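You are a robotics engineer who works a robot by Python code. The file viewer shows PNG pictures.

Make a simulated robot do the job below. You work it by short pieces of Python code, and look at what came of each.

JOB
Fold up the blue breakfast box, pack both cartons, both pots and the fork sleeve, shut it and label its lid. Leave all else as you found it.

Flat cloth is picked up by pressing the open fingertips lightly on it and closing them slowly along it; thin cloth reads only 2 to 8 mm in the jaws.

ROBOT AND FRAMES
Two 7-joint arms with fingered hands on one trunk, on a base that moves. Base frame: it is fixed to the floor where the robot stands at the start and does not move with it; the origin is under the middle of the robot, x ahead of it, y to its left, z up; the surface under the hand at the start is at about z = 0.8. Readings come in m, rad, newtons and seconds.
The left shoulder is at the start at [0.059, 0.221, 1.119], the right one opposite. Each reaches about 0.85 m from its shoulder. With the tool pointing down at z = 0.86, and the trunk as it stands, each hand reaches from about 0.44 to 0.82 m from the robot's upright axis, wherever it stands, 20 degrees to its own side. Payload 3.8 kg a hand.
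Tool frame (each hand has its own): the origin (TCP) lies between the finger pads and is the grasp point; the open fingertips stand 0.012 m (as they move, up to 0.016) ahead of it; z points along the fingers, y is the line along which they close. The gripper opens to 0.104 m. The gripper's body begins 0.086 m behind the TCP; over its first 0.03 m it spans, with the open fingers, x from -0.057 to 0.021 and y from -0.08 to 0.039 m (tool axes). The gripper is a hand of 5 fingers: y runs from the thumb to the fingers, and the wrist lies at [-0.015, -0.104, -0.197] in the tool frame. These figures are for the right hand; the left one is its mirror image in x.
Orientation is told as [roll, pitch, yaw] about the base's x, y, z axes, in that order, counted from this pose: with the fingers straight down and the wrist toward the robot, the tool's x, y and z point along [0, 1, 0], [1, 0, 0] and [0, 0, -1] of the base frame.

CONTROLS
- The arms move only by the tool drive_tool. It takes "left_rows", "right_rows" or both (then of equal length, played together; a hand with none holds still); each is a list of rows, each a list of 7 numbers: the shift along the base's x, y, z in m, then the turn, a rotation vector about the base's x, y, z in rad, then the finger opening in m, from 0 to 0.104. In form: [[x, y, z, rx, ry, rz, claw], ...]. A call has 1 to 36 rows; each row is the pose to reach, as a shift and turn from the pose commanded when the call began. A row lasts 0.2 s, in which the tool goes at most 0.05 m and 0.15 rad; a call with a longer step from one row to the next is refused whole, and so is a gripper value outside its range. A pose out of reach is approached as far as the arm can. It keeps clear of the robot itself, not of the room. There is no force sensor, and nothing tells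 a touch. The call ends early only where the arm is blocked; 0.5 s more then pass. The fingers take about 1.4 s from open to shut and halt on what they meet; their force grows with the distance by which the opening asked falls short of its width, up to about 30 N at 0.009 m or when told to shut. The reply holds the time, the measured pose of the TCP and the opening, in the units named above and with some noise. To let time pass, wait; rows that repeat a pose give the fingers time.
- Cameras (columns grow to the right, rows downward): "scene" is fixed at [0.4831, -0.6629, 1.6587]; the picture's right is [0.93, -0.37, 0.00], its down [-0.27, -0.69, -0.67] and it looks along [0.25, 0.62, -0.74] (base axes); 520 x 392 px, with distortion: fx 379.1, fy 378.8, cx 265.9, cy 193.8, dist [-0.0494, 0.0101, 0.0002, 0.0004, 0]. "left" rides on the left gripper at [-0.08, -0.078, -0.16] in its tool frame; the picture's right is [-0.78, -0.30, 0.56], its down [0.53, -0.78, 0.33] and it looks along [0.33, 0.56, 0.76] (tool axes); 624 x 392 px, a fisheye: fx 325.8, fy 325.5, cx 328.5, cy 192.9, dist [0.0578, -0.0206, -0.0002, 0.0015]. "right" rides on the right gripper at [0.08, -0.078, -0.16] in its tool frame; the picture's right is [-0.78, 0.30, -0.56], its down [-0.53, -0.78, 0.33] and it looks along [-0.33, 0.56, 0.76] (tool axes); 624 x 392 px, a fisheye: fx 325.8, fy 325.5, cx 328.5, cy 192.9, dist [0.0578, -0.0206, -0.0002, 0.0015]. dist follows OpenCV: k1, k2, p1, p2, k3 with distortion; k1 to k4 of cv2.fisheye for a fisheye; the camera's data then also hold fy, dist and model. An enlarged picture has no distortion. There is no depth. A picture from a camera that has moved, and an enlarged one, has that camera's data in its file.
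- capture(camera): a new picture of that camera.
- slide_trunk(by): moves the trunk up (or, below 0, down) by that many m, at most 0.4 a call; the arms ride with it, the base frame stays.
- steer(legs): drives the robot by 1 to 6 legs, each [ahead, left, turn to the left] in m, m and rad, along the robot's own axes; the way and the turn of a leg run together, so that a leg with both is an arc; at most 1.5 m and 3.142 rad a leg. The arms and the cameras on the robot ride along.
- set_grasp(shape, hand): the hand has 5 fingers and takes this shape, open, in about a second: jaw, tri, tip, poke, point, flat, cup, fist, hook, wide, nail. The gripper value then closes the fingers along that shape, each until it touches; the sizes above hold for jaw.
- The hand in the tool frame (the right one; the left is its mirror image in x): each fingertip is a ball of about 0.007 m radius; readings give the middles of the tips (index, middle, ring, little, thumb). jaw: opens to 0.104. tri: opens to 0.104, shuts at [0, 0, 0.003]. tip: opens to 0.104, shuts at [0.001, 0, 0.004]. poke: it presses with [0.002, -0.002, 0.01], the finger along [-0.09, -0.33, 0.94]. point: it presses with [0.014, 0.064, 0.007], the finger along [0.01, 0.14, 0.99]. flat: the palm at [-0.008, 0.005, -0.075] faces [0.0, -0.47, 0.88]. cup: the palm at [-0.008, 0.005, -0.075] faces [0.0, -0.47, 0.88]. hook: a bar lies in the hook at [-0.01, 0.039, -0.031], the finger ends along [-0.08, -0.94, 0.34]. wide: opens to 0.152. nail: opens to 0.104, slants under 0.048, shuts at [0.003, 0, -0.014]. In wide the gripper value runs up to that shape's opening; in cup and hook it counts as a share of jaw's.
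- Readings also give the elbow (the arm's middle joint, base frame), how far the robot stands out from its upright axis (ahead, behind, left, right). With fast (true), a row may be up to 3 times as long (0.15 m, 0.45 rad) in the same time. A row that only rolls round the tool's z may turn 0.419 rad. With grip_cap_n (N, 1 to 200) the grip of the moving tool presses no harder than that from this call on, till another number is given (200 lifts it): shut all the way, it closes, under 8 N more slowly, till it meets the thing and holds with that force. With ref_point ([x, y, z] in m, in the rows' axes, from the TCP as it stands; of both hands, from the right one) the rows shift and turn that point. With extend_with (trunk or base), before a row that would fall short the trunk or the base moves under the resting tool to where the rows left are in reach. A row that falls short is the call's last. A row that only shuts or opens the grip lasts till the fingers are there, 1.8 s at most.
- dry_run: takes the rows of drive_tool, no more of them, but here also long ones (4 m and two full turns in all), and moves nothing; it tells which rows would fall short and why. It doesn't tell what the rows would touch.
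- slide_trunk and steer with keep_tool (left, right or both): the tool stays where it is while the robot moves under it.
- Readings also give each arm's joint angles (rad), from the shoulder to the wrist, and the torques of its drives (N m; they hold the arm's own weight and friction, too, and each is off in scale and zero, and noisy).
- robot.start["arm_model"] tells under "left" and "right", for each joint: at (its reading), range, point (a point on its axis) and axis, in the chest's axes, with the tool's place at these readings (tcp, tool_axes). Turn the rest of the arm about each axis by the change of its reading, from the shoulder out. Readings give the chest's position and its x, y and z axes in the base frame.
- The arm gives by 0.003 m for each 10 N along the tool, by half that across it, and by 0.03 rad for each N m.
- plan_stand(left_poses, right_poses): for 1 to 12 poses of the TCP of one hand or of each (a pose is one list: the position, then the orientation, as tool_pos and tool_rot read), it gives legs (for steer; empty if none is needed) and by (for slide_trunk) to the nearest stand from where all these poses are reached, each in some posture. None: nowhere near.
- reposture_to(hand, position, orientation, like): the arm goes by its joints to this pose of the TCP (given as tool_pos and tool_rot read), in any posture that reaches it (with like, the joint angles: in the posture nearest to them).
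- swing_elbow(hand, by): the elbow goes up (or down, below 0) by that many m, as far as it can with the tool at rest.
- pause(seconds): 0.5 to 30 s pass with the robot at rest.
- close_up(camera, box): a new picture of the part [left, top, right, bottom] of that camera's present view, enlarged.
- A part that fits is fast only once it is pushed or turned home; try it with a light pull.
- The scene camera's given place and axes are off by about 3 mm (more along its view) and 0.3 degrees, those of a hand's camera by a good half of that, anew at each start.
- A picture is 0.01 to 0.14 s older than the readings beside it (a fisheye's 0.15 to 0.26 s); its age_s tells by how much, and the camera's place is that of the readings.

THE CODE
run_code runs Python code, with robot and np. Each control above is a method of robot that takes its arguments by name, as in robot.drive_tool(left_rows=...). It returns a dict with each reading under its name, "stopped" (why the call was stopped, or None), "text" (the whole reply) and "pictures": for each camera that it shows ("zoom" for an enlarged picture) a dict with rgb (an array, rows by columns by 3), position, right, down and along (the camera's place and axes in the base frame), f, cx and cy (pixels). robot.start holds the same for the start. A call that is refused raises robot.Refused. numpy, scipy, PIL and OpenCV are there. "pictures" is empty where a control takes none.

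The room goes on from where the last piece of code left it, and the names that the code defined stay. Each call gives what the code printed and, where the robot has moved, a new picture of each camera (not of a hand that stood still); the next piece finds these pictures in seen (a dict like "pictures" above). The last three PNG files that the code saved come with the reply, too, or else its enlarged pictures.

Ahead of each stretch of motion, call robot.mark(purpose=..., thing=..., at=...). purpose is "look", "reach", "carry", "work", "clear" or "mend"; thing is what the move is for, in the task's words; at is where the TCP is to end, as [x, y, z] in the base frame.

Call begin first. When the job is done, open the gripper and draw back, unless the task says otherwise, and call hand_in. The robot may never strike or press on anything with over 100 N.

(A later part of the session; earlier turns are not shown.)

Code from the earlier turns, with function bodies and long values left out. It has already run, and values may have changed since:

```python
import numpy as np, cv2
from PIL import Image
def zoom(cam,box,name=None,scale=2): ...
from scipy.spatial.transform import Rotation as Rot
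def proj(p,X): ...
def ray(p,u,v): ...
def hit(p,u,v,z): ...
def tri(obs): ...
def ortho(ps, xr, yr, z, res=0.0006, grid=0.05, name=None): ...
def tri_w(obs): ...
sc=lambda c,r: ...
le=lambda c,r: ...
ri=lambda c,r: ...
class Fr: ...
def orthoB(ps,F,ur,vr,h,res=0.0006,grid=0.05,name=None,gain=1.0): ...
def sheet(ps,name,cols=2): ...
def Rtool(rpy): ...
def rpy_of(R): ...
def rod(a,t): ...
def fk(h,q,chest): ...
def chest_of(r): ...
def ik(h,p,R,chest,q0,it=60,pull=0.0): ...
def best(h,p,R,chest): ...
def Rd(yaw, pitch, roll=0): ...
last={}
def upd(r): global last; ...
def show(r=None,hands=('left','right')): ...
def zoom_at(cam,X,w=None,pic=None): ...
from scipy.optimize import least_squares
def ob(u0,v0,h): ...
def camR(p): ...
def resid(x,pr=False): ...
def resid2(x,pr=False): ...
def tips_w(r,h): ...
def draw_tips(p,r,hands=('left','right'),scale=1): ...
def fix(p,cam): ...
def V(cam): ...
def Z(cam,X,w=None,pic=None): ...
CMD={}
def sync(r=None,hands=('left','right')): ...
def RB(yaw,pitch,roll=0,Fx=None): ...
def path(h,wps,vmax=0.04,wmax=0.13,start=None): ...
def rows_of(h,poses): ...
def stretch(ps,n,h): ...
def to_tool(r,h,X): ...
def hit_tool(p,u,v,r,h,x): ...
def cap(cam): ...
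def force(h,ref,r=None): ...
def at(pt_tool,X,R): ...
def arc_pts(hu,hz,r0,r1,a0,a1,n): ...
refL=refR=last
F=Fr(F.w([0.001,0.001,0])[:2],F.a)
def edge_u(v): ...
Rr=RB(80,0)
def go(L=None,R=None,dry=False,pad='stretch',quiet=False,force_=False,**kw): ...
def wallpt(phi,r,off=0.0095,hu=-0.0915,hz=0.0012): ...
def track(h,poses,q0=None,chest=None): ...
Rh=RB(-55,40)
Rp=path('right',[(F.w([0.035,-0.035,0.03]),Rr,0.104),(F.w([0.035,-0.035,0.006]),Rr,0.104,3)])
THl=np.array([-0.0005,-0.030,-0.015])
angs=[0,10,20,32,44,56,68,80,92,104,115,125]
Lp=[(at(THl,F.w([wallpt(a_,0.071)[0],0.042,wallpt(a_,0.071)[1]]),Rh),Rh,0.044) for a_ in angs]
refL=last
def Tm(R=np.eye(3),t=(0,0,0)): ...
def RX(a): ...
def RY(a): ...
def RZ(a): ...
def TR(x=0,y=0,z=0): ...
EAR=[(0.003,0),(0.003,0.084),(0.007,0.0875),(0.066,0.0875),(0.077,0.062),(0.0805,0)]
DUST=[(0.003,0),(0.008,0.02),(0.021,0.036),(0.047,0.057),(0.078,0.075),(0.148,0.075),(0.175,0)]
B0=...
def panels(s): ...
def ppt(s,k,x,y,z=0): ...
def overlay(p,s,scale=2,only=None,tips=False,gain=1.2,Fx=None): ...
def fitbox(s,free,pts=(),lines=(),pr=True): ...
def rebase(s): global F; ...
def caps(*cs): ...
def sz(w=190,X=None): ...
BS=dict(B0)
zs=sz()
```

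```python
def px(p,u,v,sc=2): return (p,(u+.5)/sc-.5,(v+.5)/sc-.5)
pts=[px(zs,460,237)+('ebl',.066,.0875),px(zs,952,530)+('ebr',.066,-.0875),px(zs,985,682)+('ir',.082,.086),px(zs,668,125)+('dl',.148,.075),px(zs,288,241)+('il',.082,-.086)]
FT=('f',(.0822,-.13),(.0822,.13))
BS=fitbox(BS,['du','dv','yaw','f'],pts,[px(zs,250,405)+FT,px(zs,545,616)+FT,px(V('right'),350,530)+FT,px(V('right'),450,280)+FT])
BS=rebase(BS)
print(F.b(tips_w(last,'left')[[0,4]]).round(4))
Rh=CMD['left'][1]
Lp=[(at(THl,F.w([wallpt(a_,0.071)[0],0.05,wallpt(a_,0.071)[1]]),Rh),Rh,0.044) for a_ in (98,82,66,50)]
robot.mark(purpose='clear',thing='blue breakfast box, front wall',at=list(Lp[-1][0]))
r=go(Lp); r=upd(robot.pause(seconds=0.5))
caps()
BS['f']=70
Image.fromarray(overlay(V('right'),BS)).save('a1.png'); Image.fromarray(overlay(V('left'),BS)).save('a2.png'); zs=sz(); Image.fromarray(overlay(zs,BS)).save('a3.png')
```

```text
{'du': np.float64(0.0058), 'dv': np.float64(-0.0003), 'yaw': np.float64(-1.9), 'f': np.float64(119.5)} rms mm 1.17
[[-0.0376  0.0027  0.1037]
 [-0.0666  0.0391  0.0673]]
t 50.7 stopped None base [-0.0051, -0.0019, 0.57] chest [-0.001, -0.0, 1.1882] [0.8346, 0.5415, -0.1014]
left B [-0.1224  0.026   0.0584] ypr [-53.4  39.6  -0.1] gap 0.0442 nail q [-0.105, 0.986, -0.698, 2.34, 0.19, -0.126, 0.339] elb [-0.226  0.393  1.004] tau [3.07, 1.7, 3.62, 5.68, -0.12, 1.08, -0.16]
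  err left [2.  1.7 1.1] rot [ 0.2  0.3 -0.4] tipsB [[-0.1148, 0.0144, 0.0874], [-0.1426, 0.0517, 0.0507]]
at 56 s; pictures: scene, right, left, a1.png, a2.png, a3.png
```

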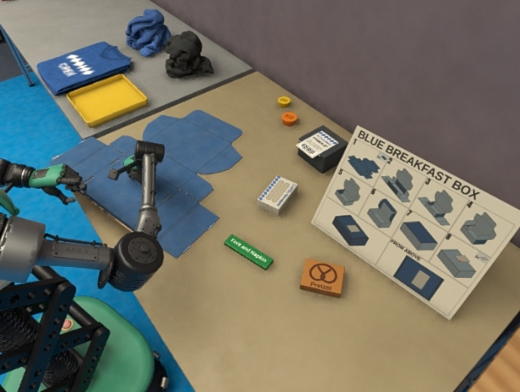

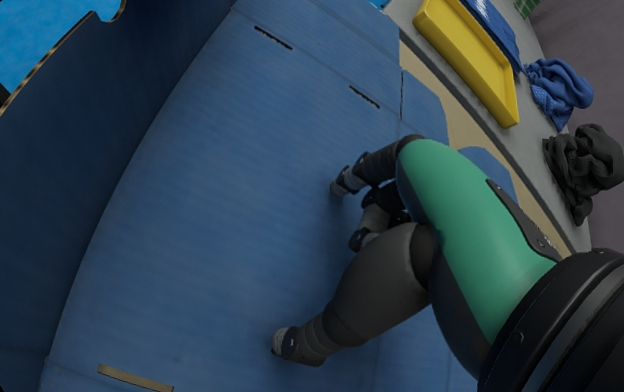

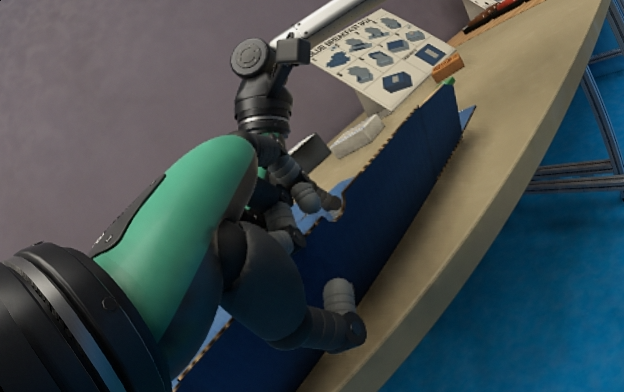

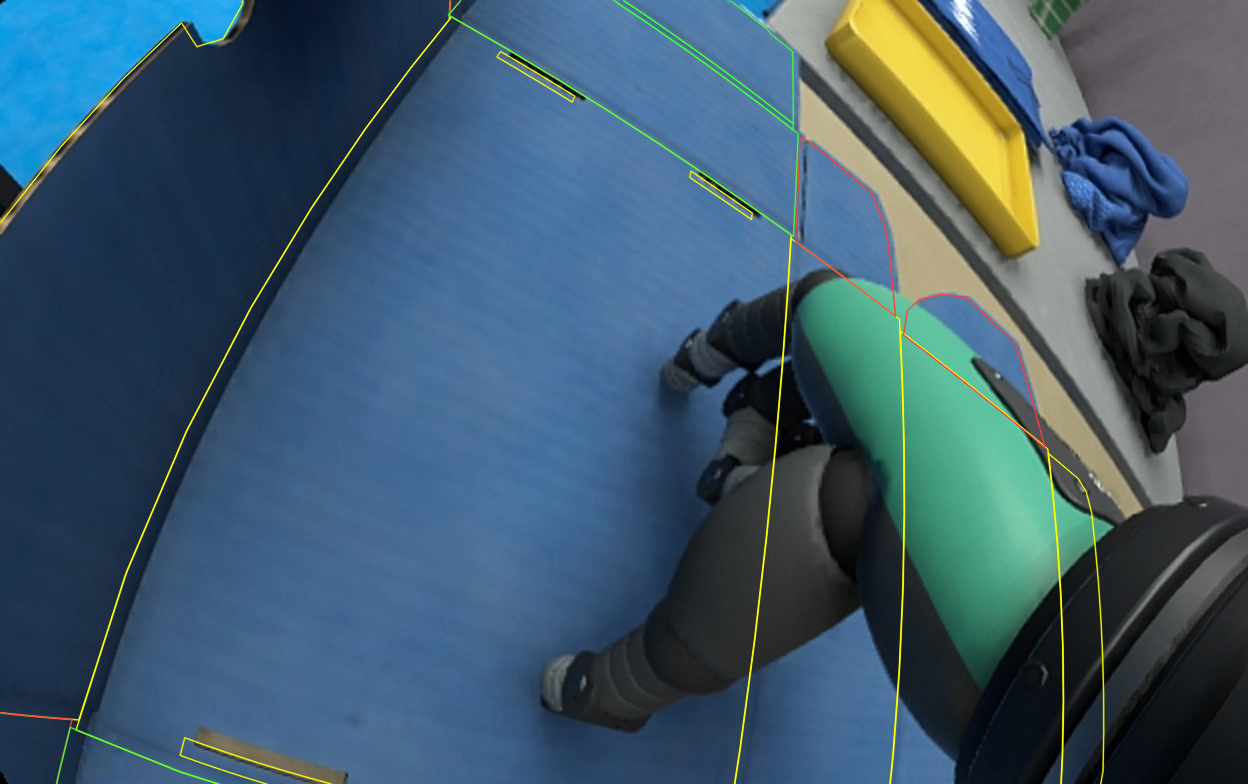

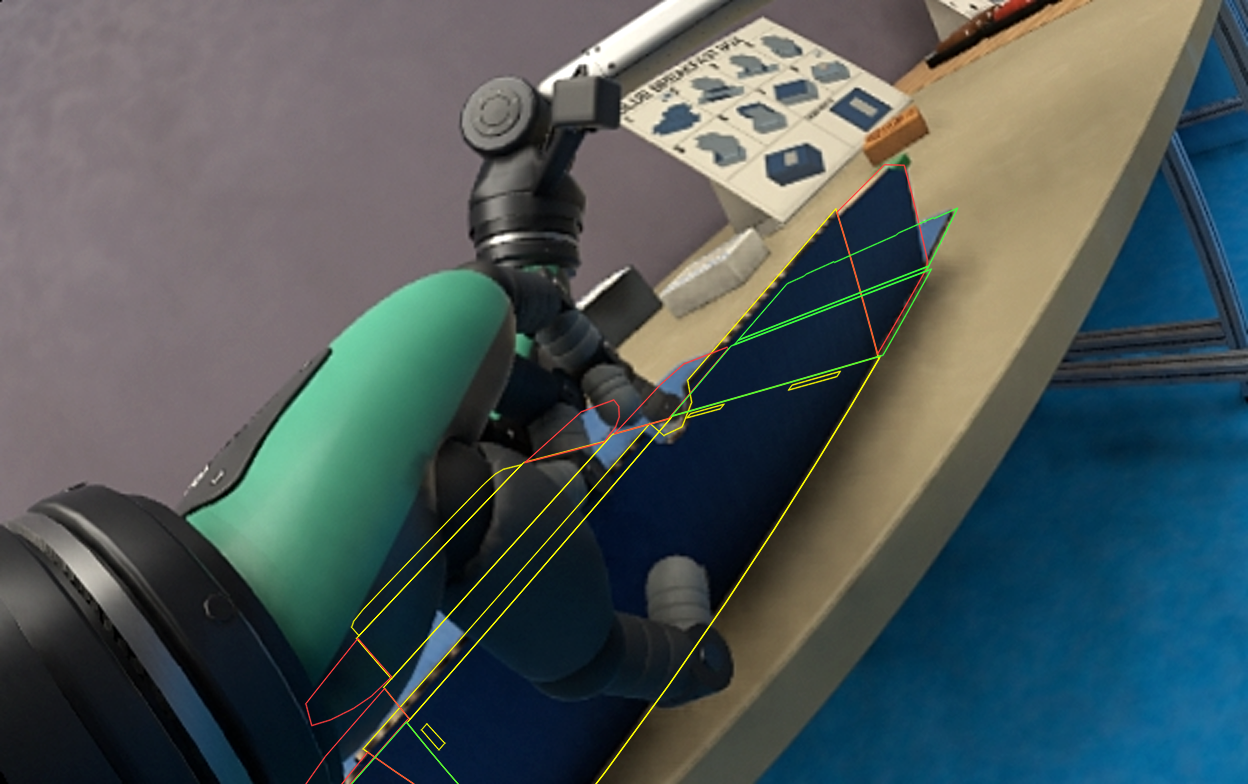

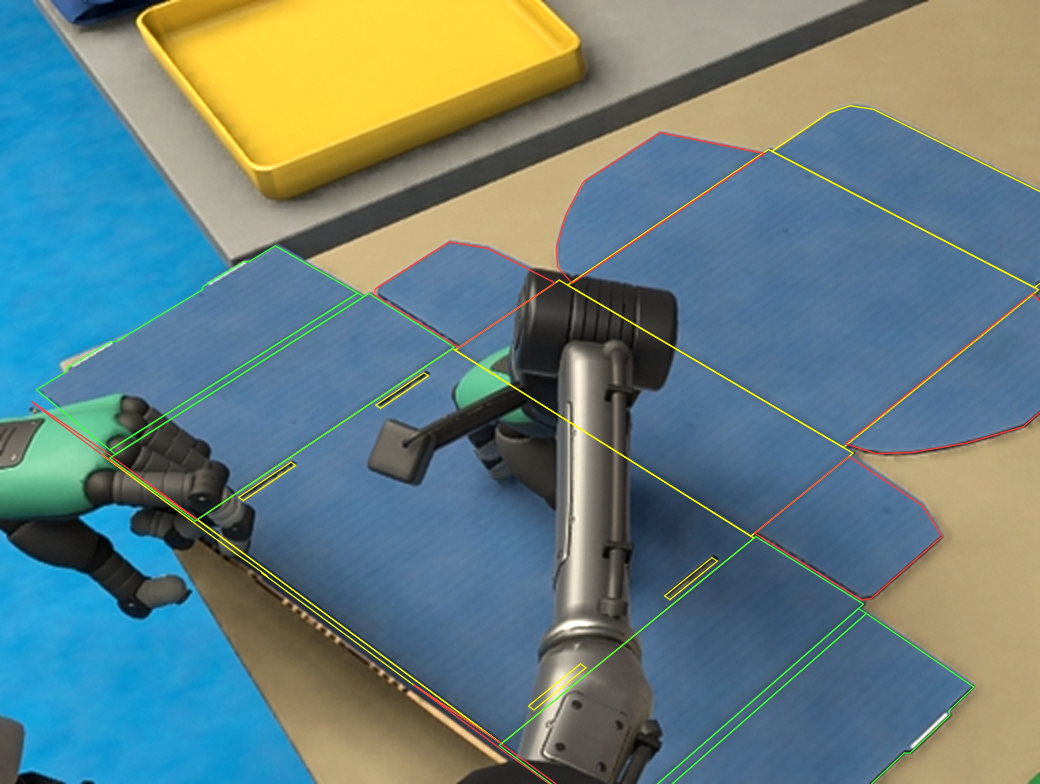

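```python
print(last['right_fingertips'],force('right',refR))
BS=fitbox(BS,['f'],[],[px(zs,290,602)+FT,px(zs,490,752)+FT])
BS['du']=0.0025; BS=rebase(BS)
sync(hands=('left',))
def thumb_arc(angs,pits,v,r=0.071,yaw=-54):
    o=[]
    for a_,p_ in zip(angs,pits):
        R_=RB(yaw,p_); u_,z_=wallpt(a_,r); o.append((at(THl,F.w([u_,v,z_]),R_),R_,0.044))
    return o
Lp=thumb_arc([66,82,98,112,126,138,146,151,151,135,118,100,84],[40,38,35,31,27,24,22,21,21,25,29,34,38],0.055)
robot.mark(purpose='work',thing='blue breakfast box, front wall',at=list(Lp[-1][0]))
r=go(Lp[:9]); print(force('left',refL)); caps('right','scene')
BS['f']=150; zs=sz(); a1=overlay(zs,BS); a2=overlay(V('right'),BS)
r=go(Lp[9:]+thumb_arc([70],[40],0.055)); r=upd(robot.pause(seconds=0.5)); caps()
BS['f']=90; zs2=sz(); Image.fromarray(a1).save('a1.png'); Image.fromarray(overlay(V('right'),BS)).save('a2.png'); Image.fromarray(overlay(zs2,BS)).save('a3.png')
```

```text
[[0.0008, 0.0524, 0.0031], [-0.0091, -0.0043, -0.047], [-0.0245, -0.0069, -0.0549], [-0.0355, -0.0077, -0.063], [0.0024, -0.0565, 0.0008]] [ 1.1 -3.2 15.4]
{'f': np.float64(67.5)} rms mm 0.31
t 59.0 stopped None base [-0.0051, -0.0019, 0.57] chest [-0.0024, -0.0008, 1.1879] [0.8348, 0.5415, -0.0993]
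left B [-0.0156  0.0242  0.0477] ypr [-54.   20.9  -0.2] gap 0.044 nail q [0.773, 0.911, -1.19, 2.075, 0.744, -0.504, 0.239] elb [-0.093  0.461  1.035] tau [6.16, 2.47, 6.48, -2.01, -1.4, -0.35, -0.81]
  err left [-1.6 -4.1  7. ] rot [-0.1  0.2 -0. ] tipsB [[-0.003, 0.0056, 0.0707], [-0.0365, 0.0495, 0.0516]]
[-16.7   0.6   9.5]
t 62.9 stopped None base [-0.0051, -0.0019, 0.57] chest [-0.0012, -0.0022, 1.1887] [0.8346, 0.5415, -0.1011]
left B [-0.1036  0.0271  0.0726] ypr [-54.1  39.9   0.4] gap 0.0437 nail q [0.042, 1.026, -0.764, 2.328, 0.183, -0.136, 0.44] elb [-0.205  0.412  1.012] tau [3.65, 1.9, 4.19, 5.03, -0.08, 0.97, -0.16]
  err left [ 1.5 -1.8  0.1] rot [ 0.3 -0.2  0.2] tipsB [[-0.0963, 0.0155, 0.1016], [-0.1233, 0.0526, 0.0653]]
at 66 s; pictures: scene, left, a1.png, a2.png, a3.png
```

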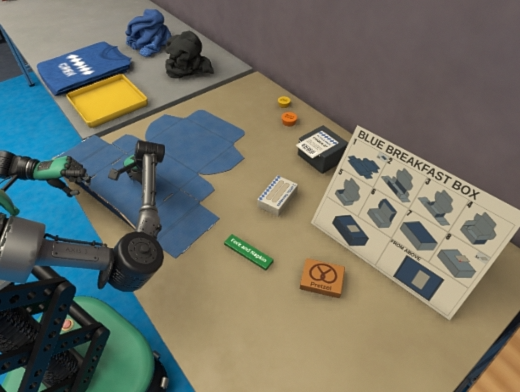

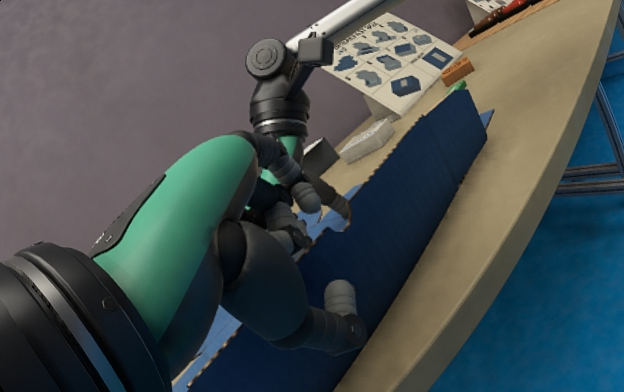

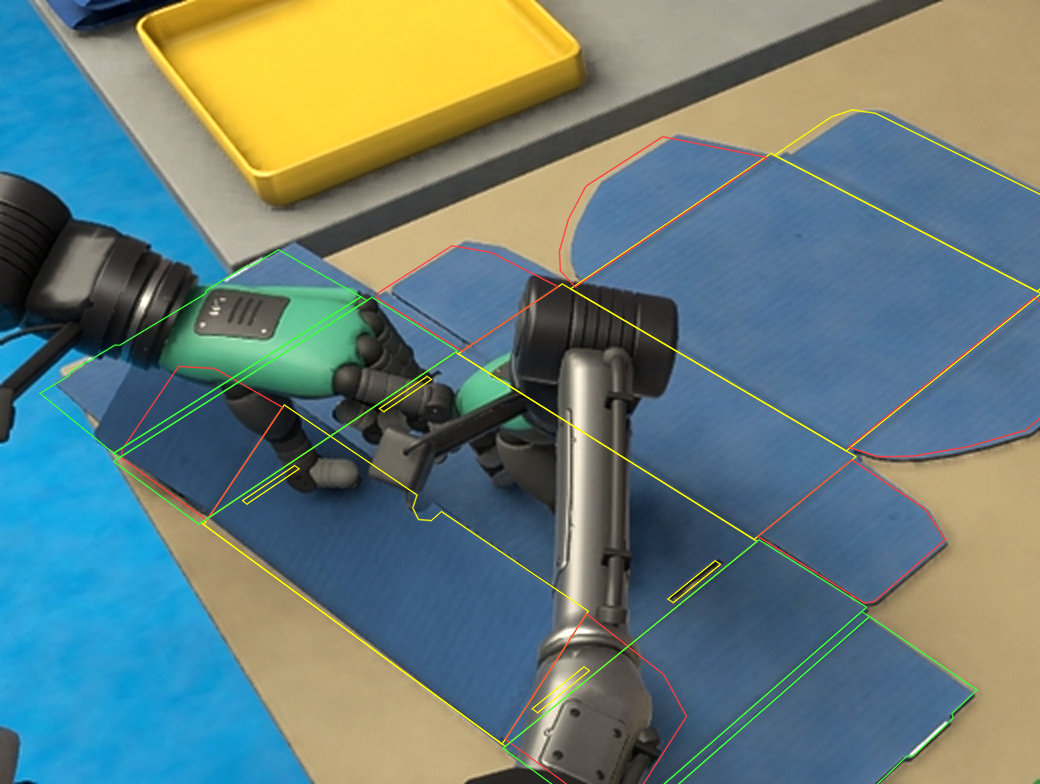

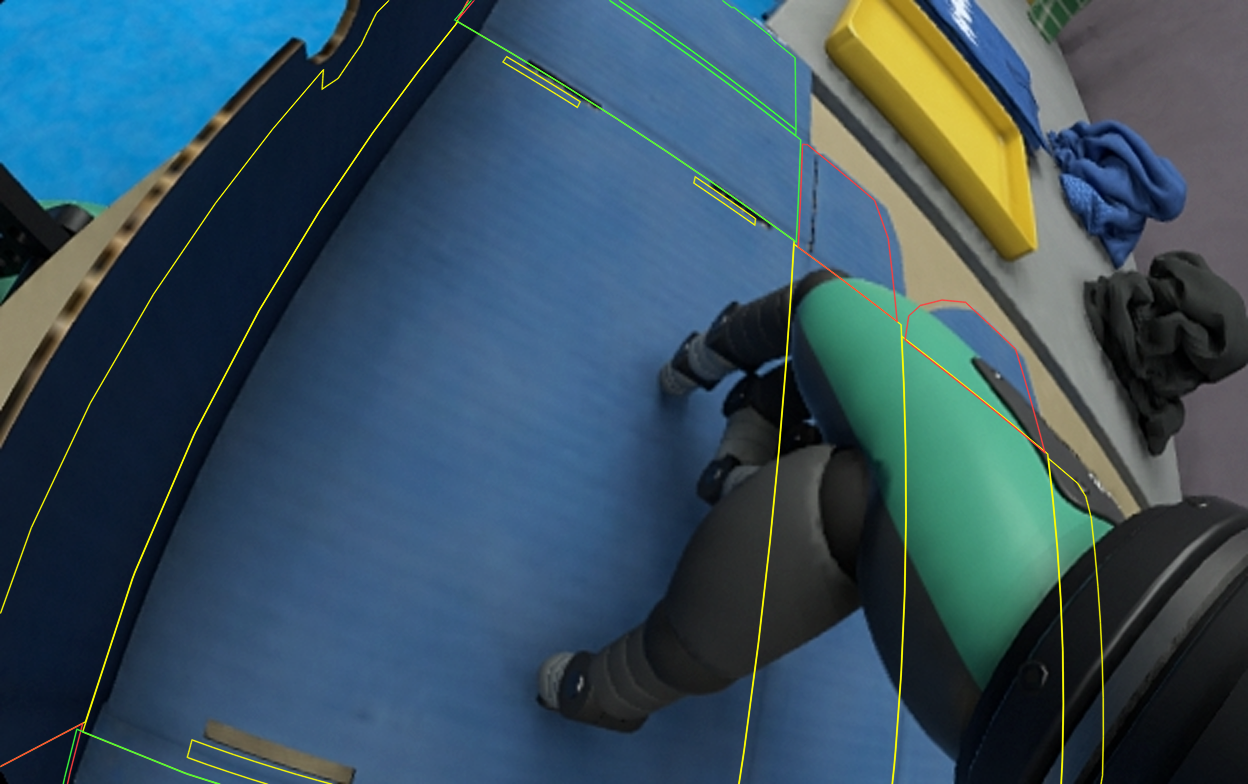

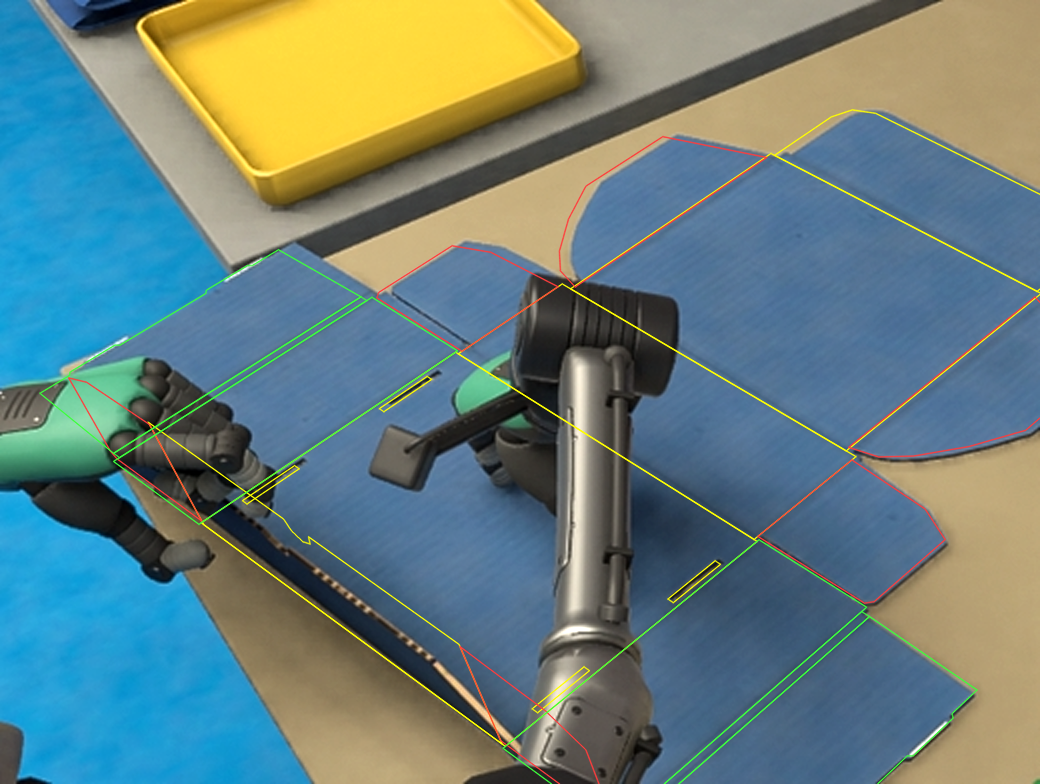

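```python
Image.fromarray(a2).save('a1.png')
pts=[px(zs2,465,241)+('ebl',.066,.0875),px(zs2,945,543)+('ebr',.066,-.0875),px(zs2,977,692)+('ir',.082,.086),px(zs2,678,136)+('dl',.148,.075),px(zs2,294,243)+('il',.082,-.086)]
BS=fitbox(BS,['du','dv','yaw','f'],pts,[px(zs2,320,572)+FT,px(zs2,430,660)+FT,px(V('right'),200,140)+FT,px(V('right'),40,370)+FT])
BS=rebase(BS)
Image.fromarray(overlay(V('left'),BS)).save('a2.png')
print([round(edge_u(v),3) for v in (-0.13,0,0.08,0.13,0.22,0.3)], np.degrees(F.a), Fr((0,0),0.575,0).b(F.c))
```

```text
{'du': np.float64(0.0038), 'dv': np.float64(0.0001), 'yaw': np.float64(-1.2), 'f': np.float64(80.4)} rms mm 0.93
[np.float64(-0.179), np.float64(-0.149), np.float64(-0.13), np.float64(-0.119), np.float64(-0.097), np.float64(-0.079)] 30.333715892534517 [ 0.44708337 -0.01343987  0.8       ]
at 66 s; pictures: a1.png, a2.png
```

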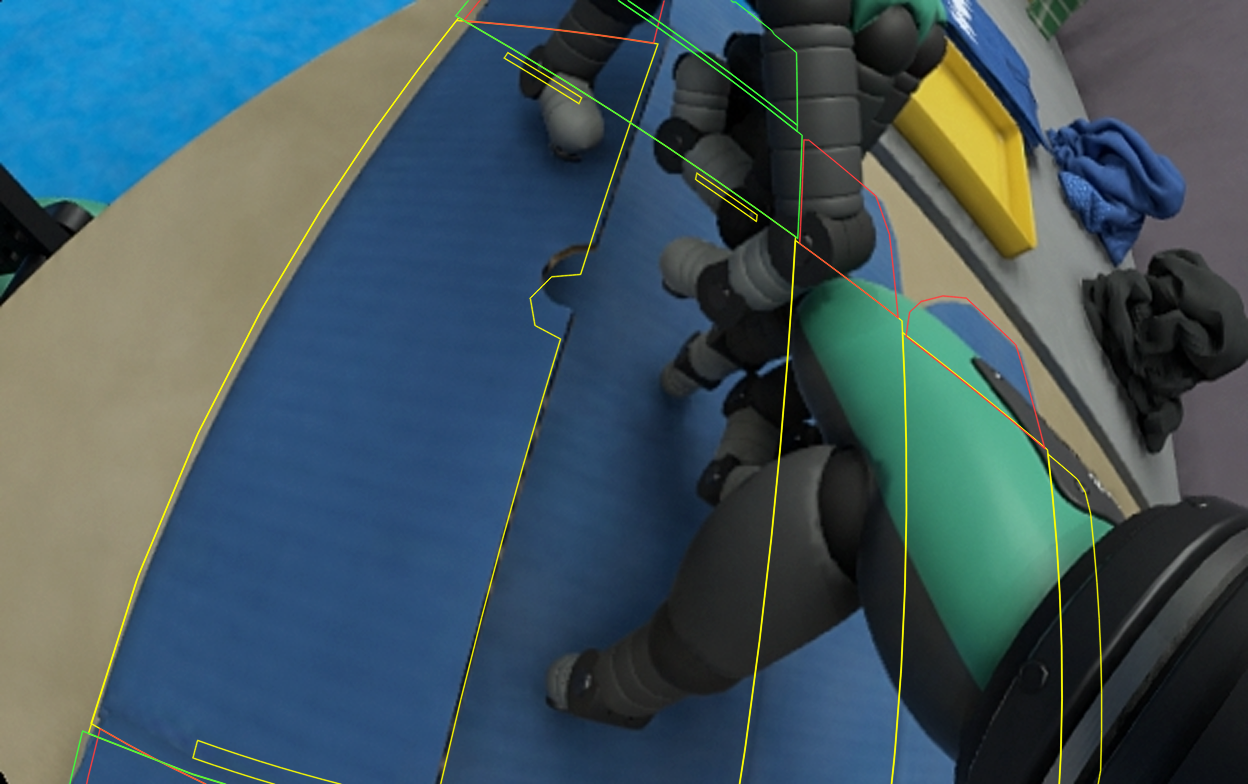

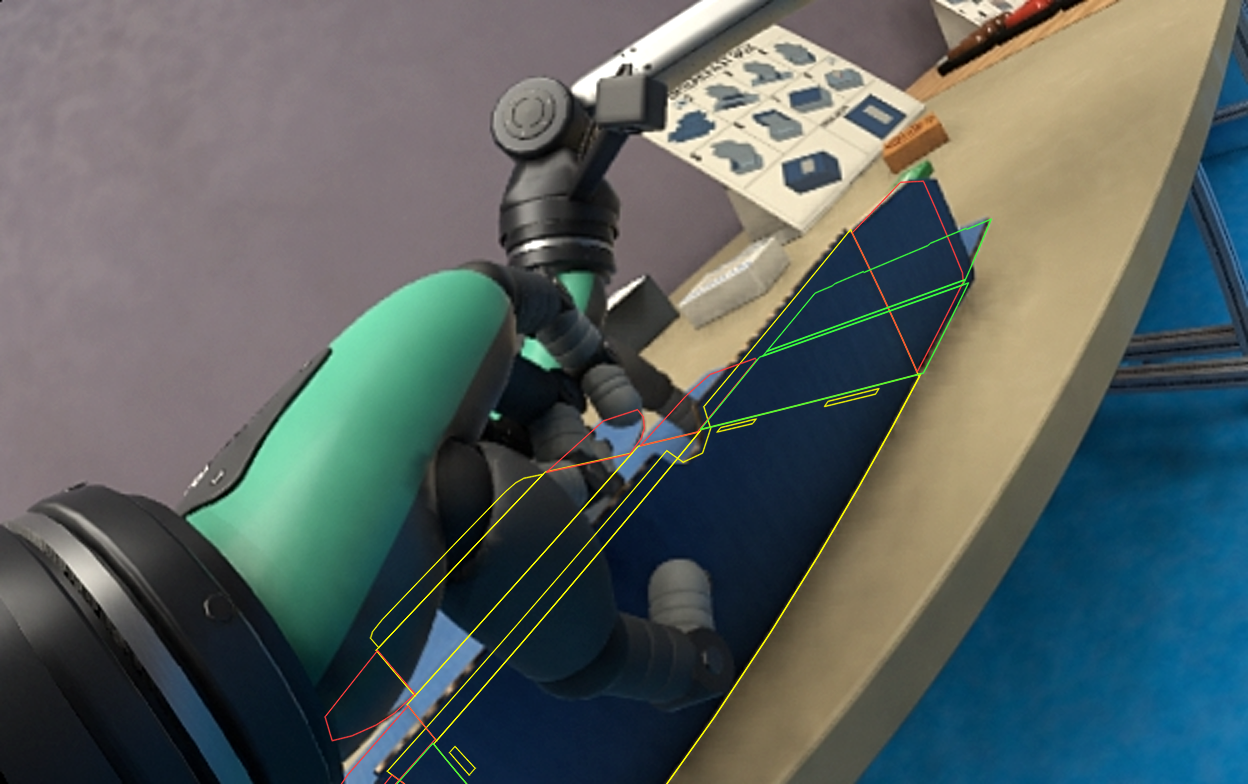

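```python
sync(hands=('left',))
def ear_pt(k,e,wall,rw,s,off=0.0095):
    t=dict(BS); t[k]=e; t[k[1]]=wall
    sg={'efr':1,'efl':-1,'ebl':1,'ebr':-1}[k]
    return ppt(t,k,rw,sg*s,-off)
way=[(-8,80,-50),(10,84,-50),(28,89,-52),(46,90,-56),(64,87,-60),(82,82,-65),(100,77,-71),(118,74,-78),(132,72,-84),(142,71,-88)]
Lp=path('left',[(at(THl,F.w([-0.128,0.13,0.066]),RB(-52,40)),RB(-52,40),None)])
for e_,w_,y_ in way:
    R_=RB(y_,40); X=ear_pt('efl',e_,w_,0.056,0.064); print(e_,X.round(3)); Lp.append((at(THl,F.w(X),R_),R_,0.044))
Lp=path('left',Lp,vmax=0.045)
robot.mark(purpose='work',thing='blue breakfast box, left front ear',at=list(Lp[-1][0]))
r=go(Lp); caps('right','scene')
t_=dict(BS); t_.update(efl=142,f=72)
Image.fromarray(overlay(V('right'),t_)).save('a2.png'); zs=sz(); Image.fromarray(overlay(zs,t_)).save('a3.png')
```

```text
-8 [-0.119  0.193  0.053]
10 [-0.096  0.195  0.057]
28 [-0.071  0.191  0.058]
46 [-0.052  0.182  0.057]
64 [-0.041  0.167  0.06 ]
82 [-0.038  0.149  0.065]
100 [-0.041  0.129  0.07 ]
118 [-0.048  0.109  0.072]
132 [-0.058  0.095  0.071]
142 [-0.065  0.086  0.069]
t 70.7 stopped None base [-0.0051, -0.0019, 0.57] chest [-0.0011, -0.002, 1.1887] [0.8346, 0.5415, -0.1013]
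left B [-0.065   0.0527  0.076 ] ypr [-88.1  40.1  -0.2] gap 0.0442 nail q [0.827, 1.014, -1.213, 1.817, -0.571, 0.773, 1.433] elb [-0.109  0.471  1.059] tau [6.82, 1.41, 6.38, 2.9, 0.5, 0.11, -0.18]
  err left [-1.2 -0.7 -1.2] rot [-0.1  0.2 -0.3] tipsB [[-0.0653, 0.0391, 0.1051], [-0.0669, 0.0848, 0.0685]]
at 73 s; pictures: scene, left, a2.png, a3.png
```

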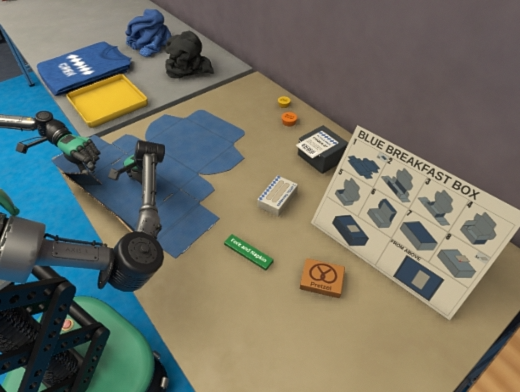

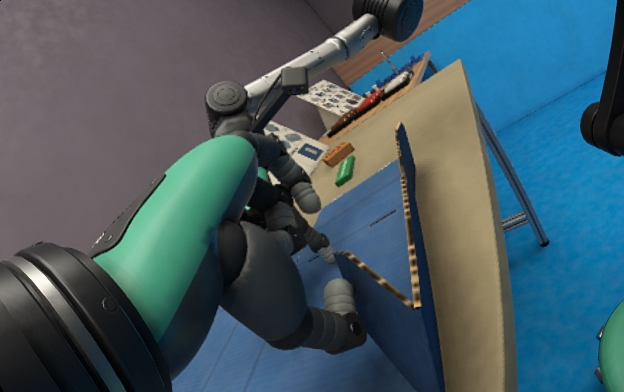

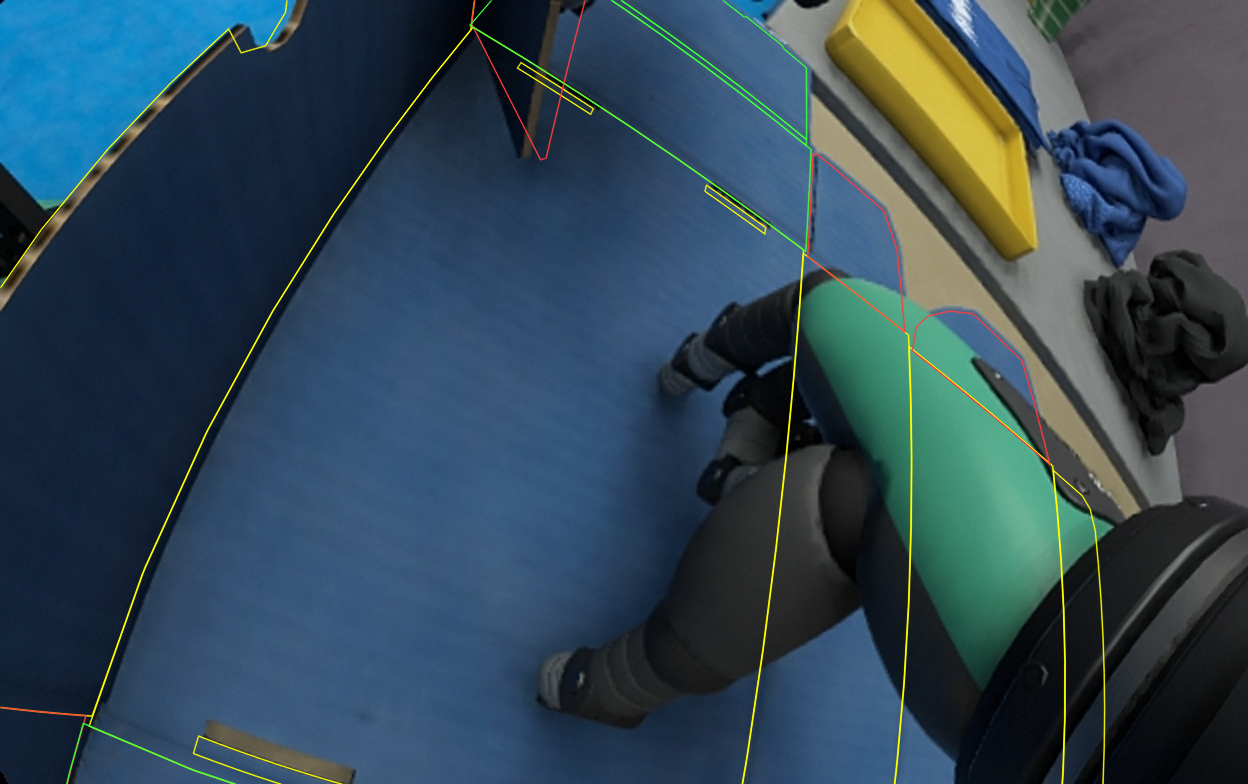

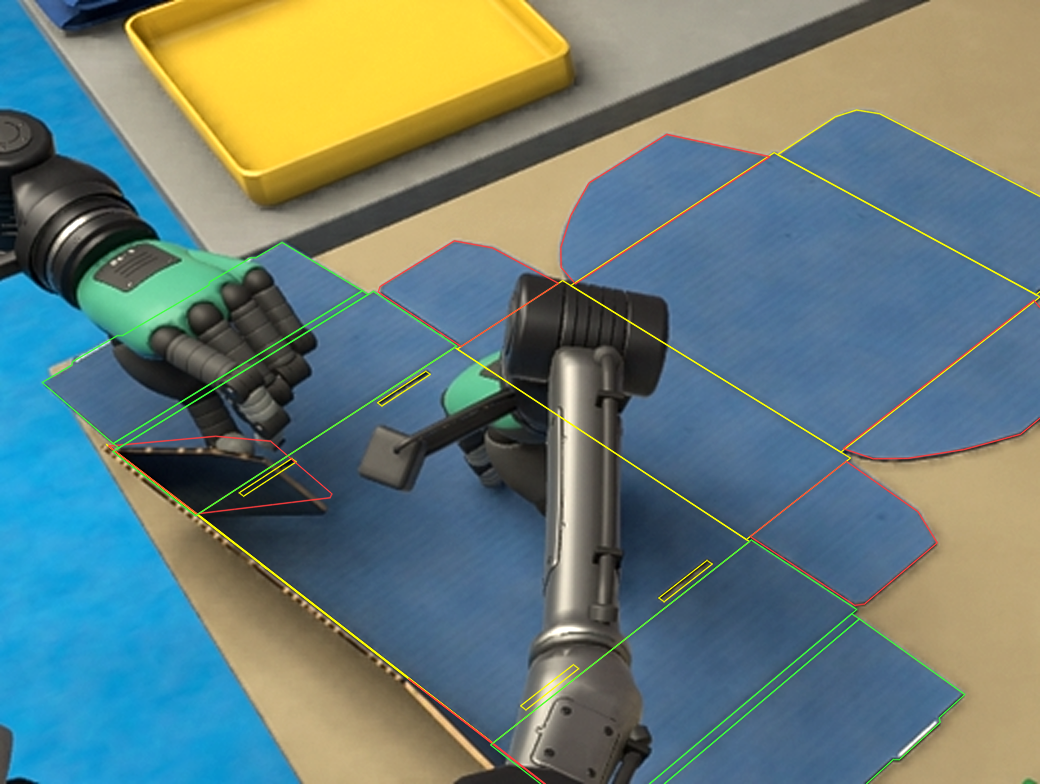

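```python
THJ={'right':np.array([-0.0005,-0.059,0.002]),'left':np.array([-0.0004,-0.0588,0.002])}
def dr(L=None,R=None):
    d=robot.dry_run(**{h+'_rows':rows_of(h,v) for h,v in (('left',L),('right',R)) if v}); return '\n'.join(l for l in d['text'].split('\n') if 'fingertips' not in l)[:400]
for pit in (0,10,25):
  for v in (-0.112,-0.06):
    R_=RB(0,pit)
    ps=[(CMD['left'][0]+[0,0,0.05],CMD['left'][1],0.044),(F.w([-0.11,v,0.12]),R_,0.06),(F.w([-0.102,v,0.06]),R_,0.06),(F.w([-0.09,v,0.16]),R_,0.06)]
    Rr2=RB(70,50); pr=[(CMD['right'][0]+[0,0,0.05],CMD['right'][1],0.1)]+[(at(THJ['right'],F.w([0.135,-0.25,0.03]),Rr2),Rr2,0.1)]*3
    print(pit,v,dr(ps,pr)); b_=best('left',ps[2][0],R_,chest_of(last)); print('   ',b_[2].round(2),round(b_[4],2))
```

```text
0 -0.112 every row is in reach
    [ 0.31 -0.1  -1.06  1.95 -0.42 -1.77  0.88] 0.24
0 -0.06 every row is in reach
    [ 0.28  0.04 -1.    2.11 -0.36 -1.77  0.83] 0.24
10 -0.112 every row is in reach
    [ 0.19 -0.08 -1.11  1.98 -0.66 -1.62  0.87] 0.32
10 -0.06 every row is in reach
    [ 0.2   0.1  -1.07  2.15 -0.56 -1.64  0.88] 0.37
25 -0.112 left hand would fall short: row 2 (row 2: the arm would meet the robot's body; short by 0.003 m and 0.035 rad; another posture of the arm reaches the last pose; with extend_with the robot looks for a place from which the rows are in reach)
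    [ 0.07 -0.01 -1.18  1.98 -0.97 -1.4   1.  ] 0.39
25 -0.06 every row is in reach
    [ 0.03  0.15 -1.12  2.14 -0.92 -1.37  0.97] 0.37
at 78 s; pictures: scene
```

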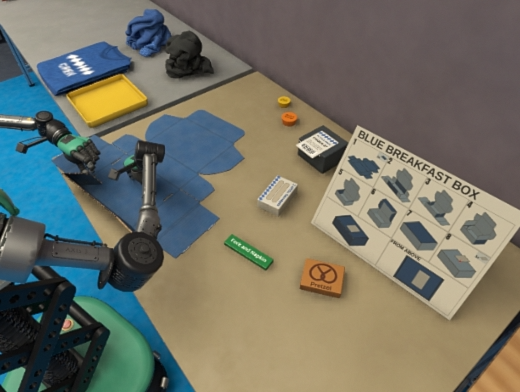

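```python
Rl=RB(0,6); Rr2=RB(70,50)
Lp=path('left',[(CMD['left'][0]+F.R@[0.008,0.008,0.05],None,None,3),(F.w([-0.10,-0.01,0.135]),RB(-45,22),0.07),(F.w([-0.106,-0.112,0.125]),Rl,0.104)])
Rp=path('right',[(CMD['right'][0]+[0,0,0.04],None,None,1),(F.w([0.10,-0.16,0.08]),RB(75,25),0.104),(at(THJ['right'],F.w([0.135,-0.25,0.03]),Rr2),Rr2,0.104)])
print(len(Lp),len(Rp))
robot.mark(purpose='reach',thing='blue breakfast box, front wall and right back ear',at=list(Lp[-1][0]))
r=go(Lp,Rp,pad='hold')
r=upd(robot.set_grasp(shape='jaw',hand='left')); r=upd(robot.set_grasp(shape='jaw',hand='right')); show()
caps(); BS.update(efl=84,f=78,efr=-8)
Image.fromarray(overlay(V('left'),BS)).save('a1.png'); Image.fromarray(overlay(V('right'),BS)).save('a2.png'); zs=sz(); Image.fromarray(overlay(zs,BS)).save('a3.png')
```

```text
17 9
t 85.4 stopped None base [-0.0051, -0.0019, 0.57] chest [0.0001, 0.0004, 1.1902] [0.8345, 0.5414, -0.1022]
left B [-0.1052 -0.1133  0.1233] ypr [ 0.   6.4 -0.4] gap 0.0959 nail q [1.401, 0.066, -1.653, 2.058, 0.557, -1.852, 1.831] elb [0.156 0.35  1.104] tau [8.29, -2.17, 7.36, 1.3, -0.73, -0.31, -0.19]
right B [ 0.1471 -0.2141  0.0739] ypr [69.9 49.8  0.1] gap 0.1001 nail q [0.688, 0.614, -0.374, 0.902, 2.272, -1.297, -1.717] elb [ 0.374 -0.213  0.997] tau [15.63, 3.84, 4.63, 4.79, 0.74, -0.14, -0.02]
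  err left [ 0.8 -1.3 -1.7] rot [-0.4 -0.4 -0. ] tipsB [[-0.0466, -0.1138, 0.1285], [-0.1645, -0.1133, 0.1144]]
  err right [ 0.2  1.6 -2.6] rot [-0.1  0.1  0. ] tipsB [[0.1597, -0.1781, 0.113], [0.1346, -0.2488, 0.028]]
t 87.6 stopped None base [-0.0051, -0.0019, 0.57] chest [0.0001, 0.0003, 1.1902] [0.8345, 0.5415, -0.1021]
left B [-0.1052 -0.1135  0.1233] ypr [-0.   6.4 -0.4] gap 0.0985 jaw q [1.401, 0.066, -1.653, 2.058, 0.555, -1.852, 1.829] elb [0.156 0.35  1.104] tau [7.99, -2.09, 7.38, 1.3, -0.79, -0.29, -0.15]
right B [ 0.1471 -0.2141  0.0739] ypr [69.9 49.8  0.1] gap 0.1011 jaw q [0.688, 0.614, -0.374, 0.902, 2.272, -1.297, -1.717] elb [ 0.374 -0.213  0.997] tau [15.63, 4.0, 5.09, 4.8, 0.79, -0.11, 0.01]
at 88 s; pictures: scene, right, left, a1.png, a2.png, a3.png
```

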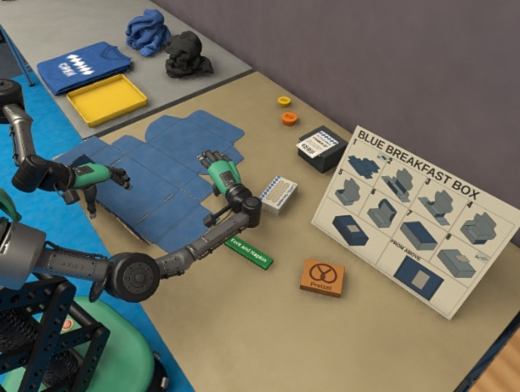

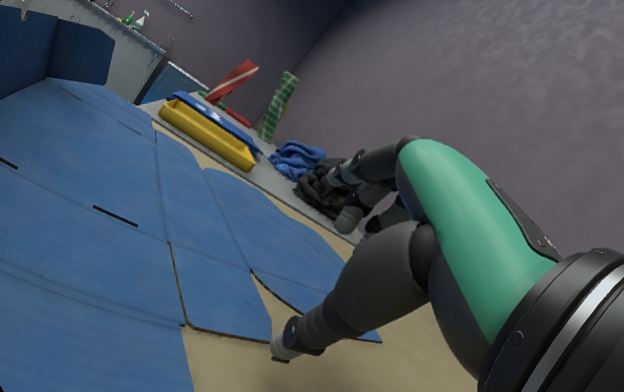

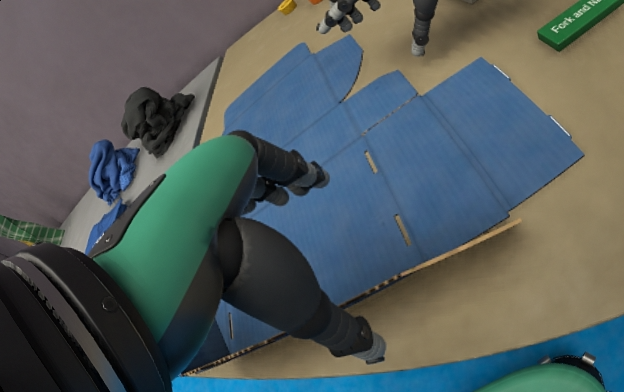

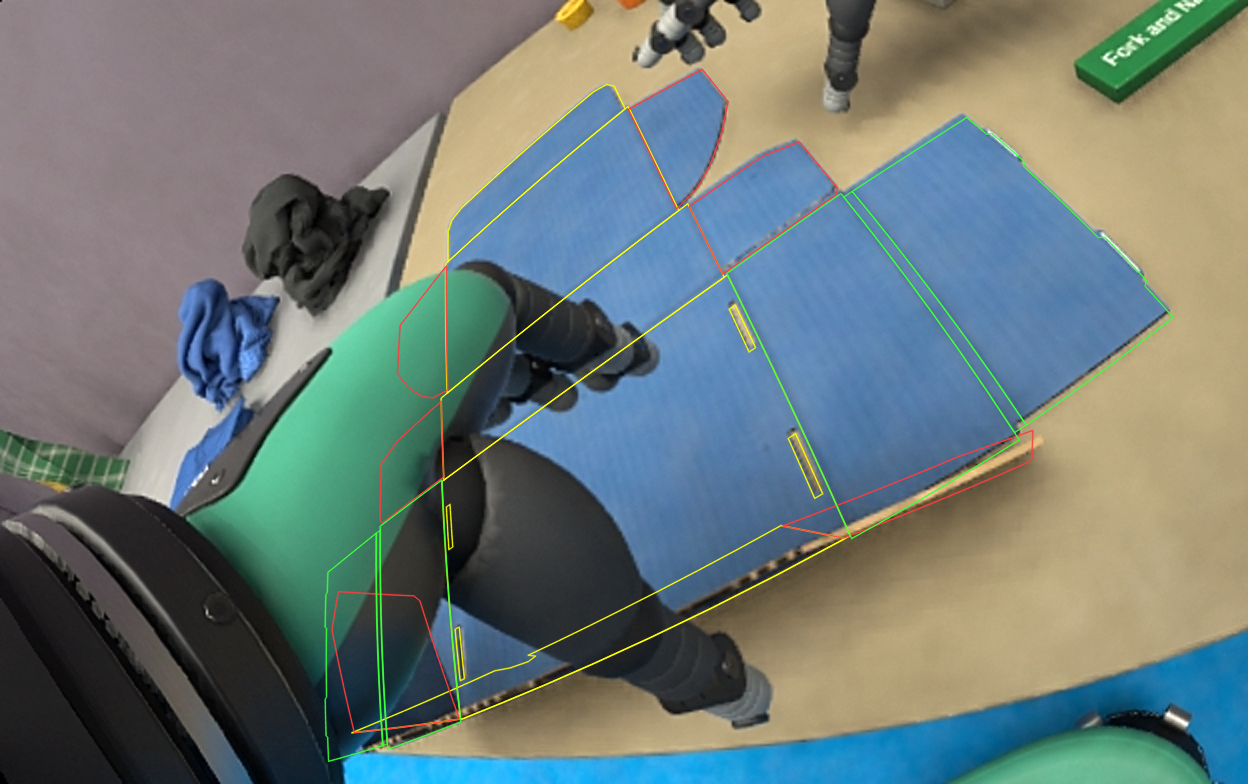

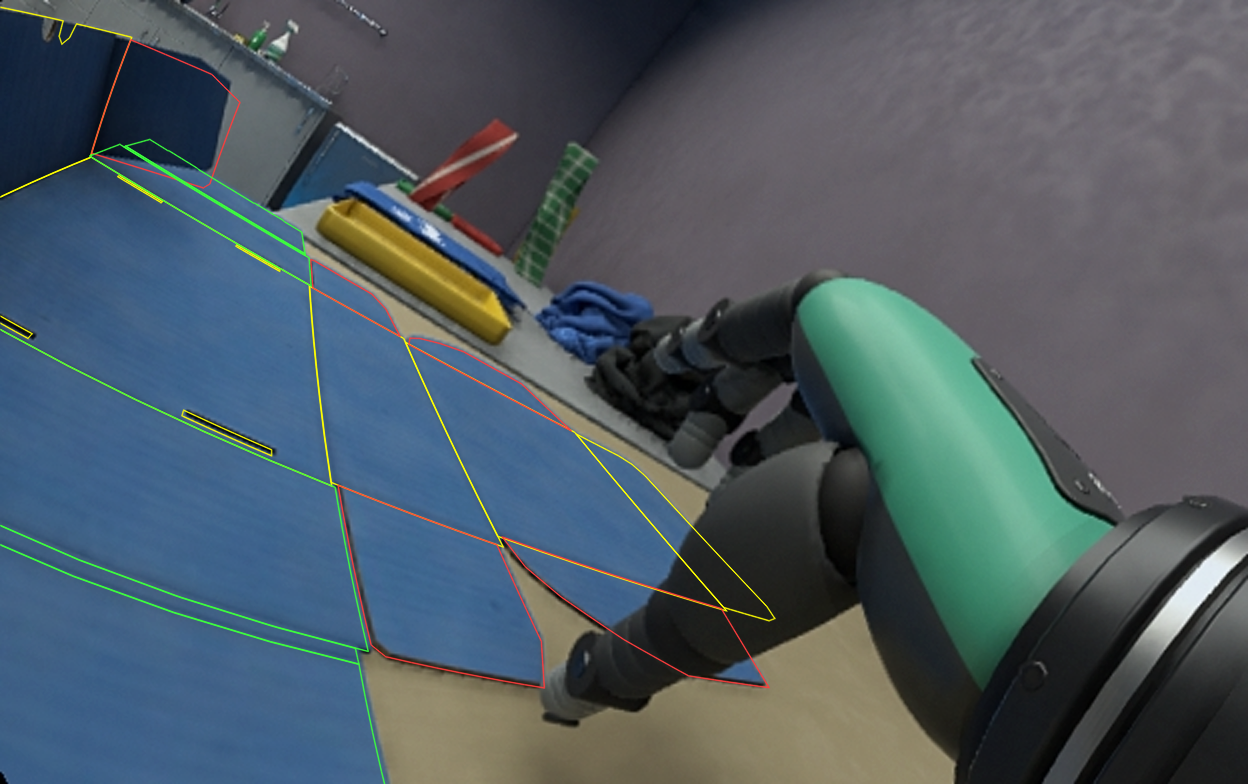

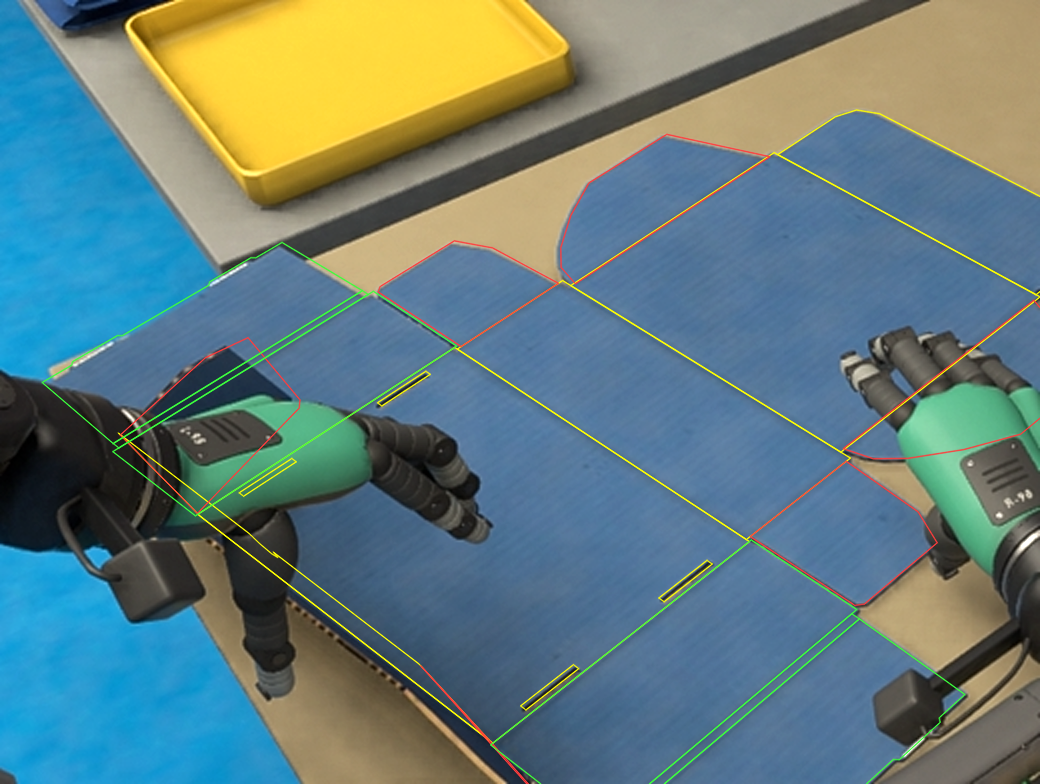

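```python
VL=V('left')
BS=fitbox(BS,['f','efl','efr'],[px(V('right'),232,82)+('efl',.066,-.0875),px(zs,228,346)+('efl',.066,-.0875)],[px(VL,700,600)+FT,px(VL,800,552)+FT,px(VL,450,715)+FT,px(zs,300,608)+FT,px(VL,980,470)+('efr',(.0805,0),(.077,.062))])
print(last['left_fingertips'],last['right_fingertips'])
```

```text
{'f': np.float64(69.9), 'efl': np.float64(89.1), 'efr': np.float64(-4.4)} rms mm 1.34
[[-0.0065, 0.0551, 0.0046], [0.0109, 0.0591, 0.0042], [0.0287, 0.0584, -0.0006], [0.043, 0.0558, -0.0177], [0.0002, -0.0595, 0.0019]] [[0.006, 0.0582, 0.0034], [-0.0107, 0.0553, 0.004], [-0.0266, 0.0523, 0.0025], [-0.0446, 0.0479, -0.0151], [-0.0001, -0.0589, 0.0014]]
at 88 s; pictures: none, as the robot has not moved
```

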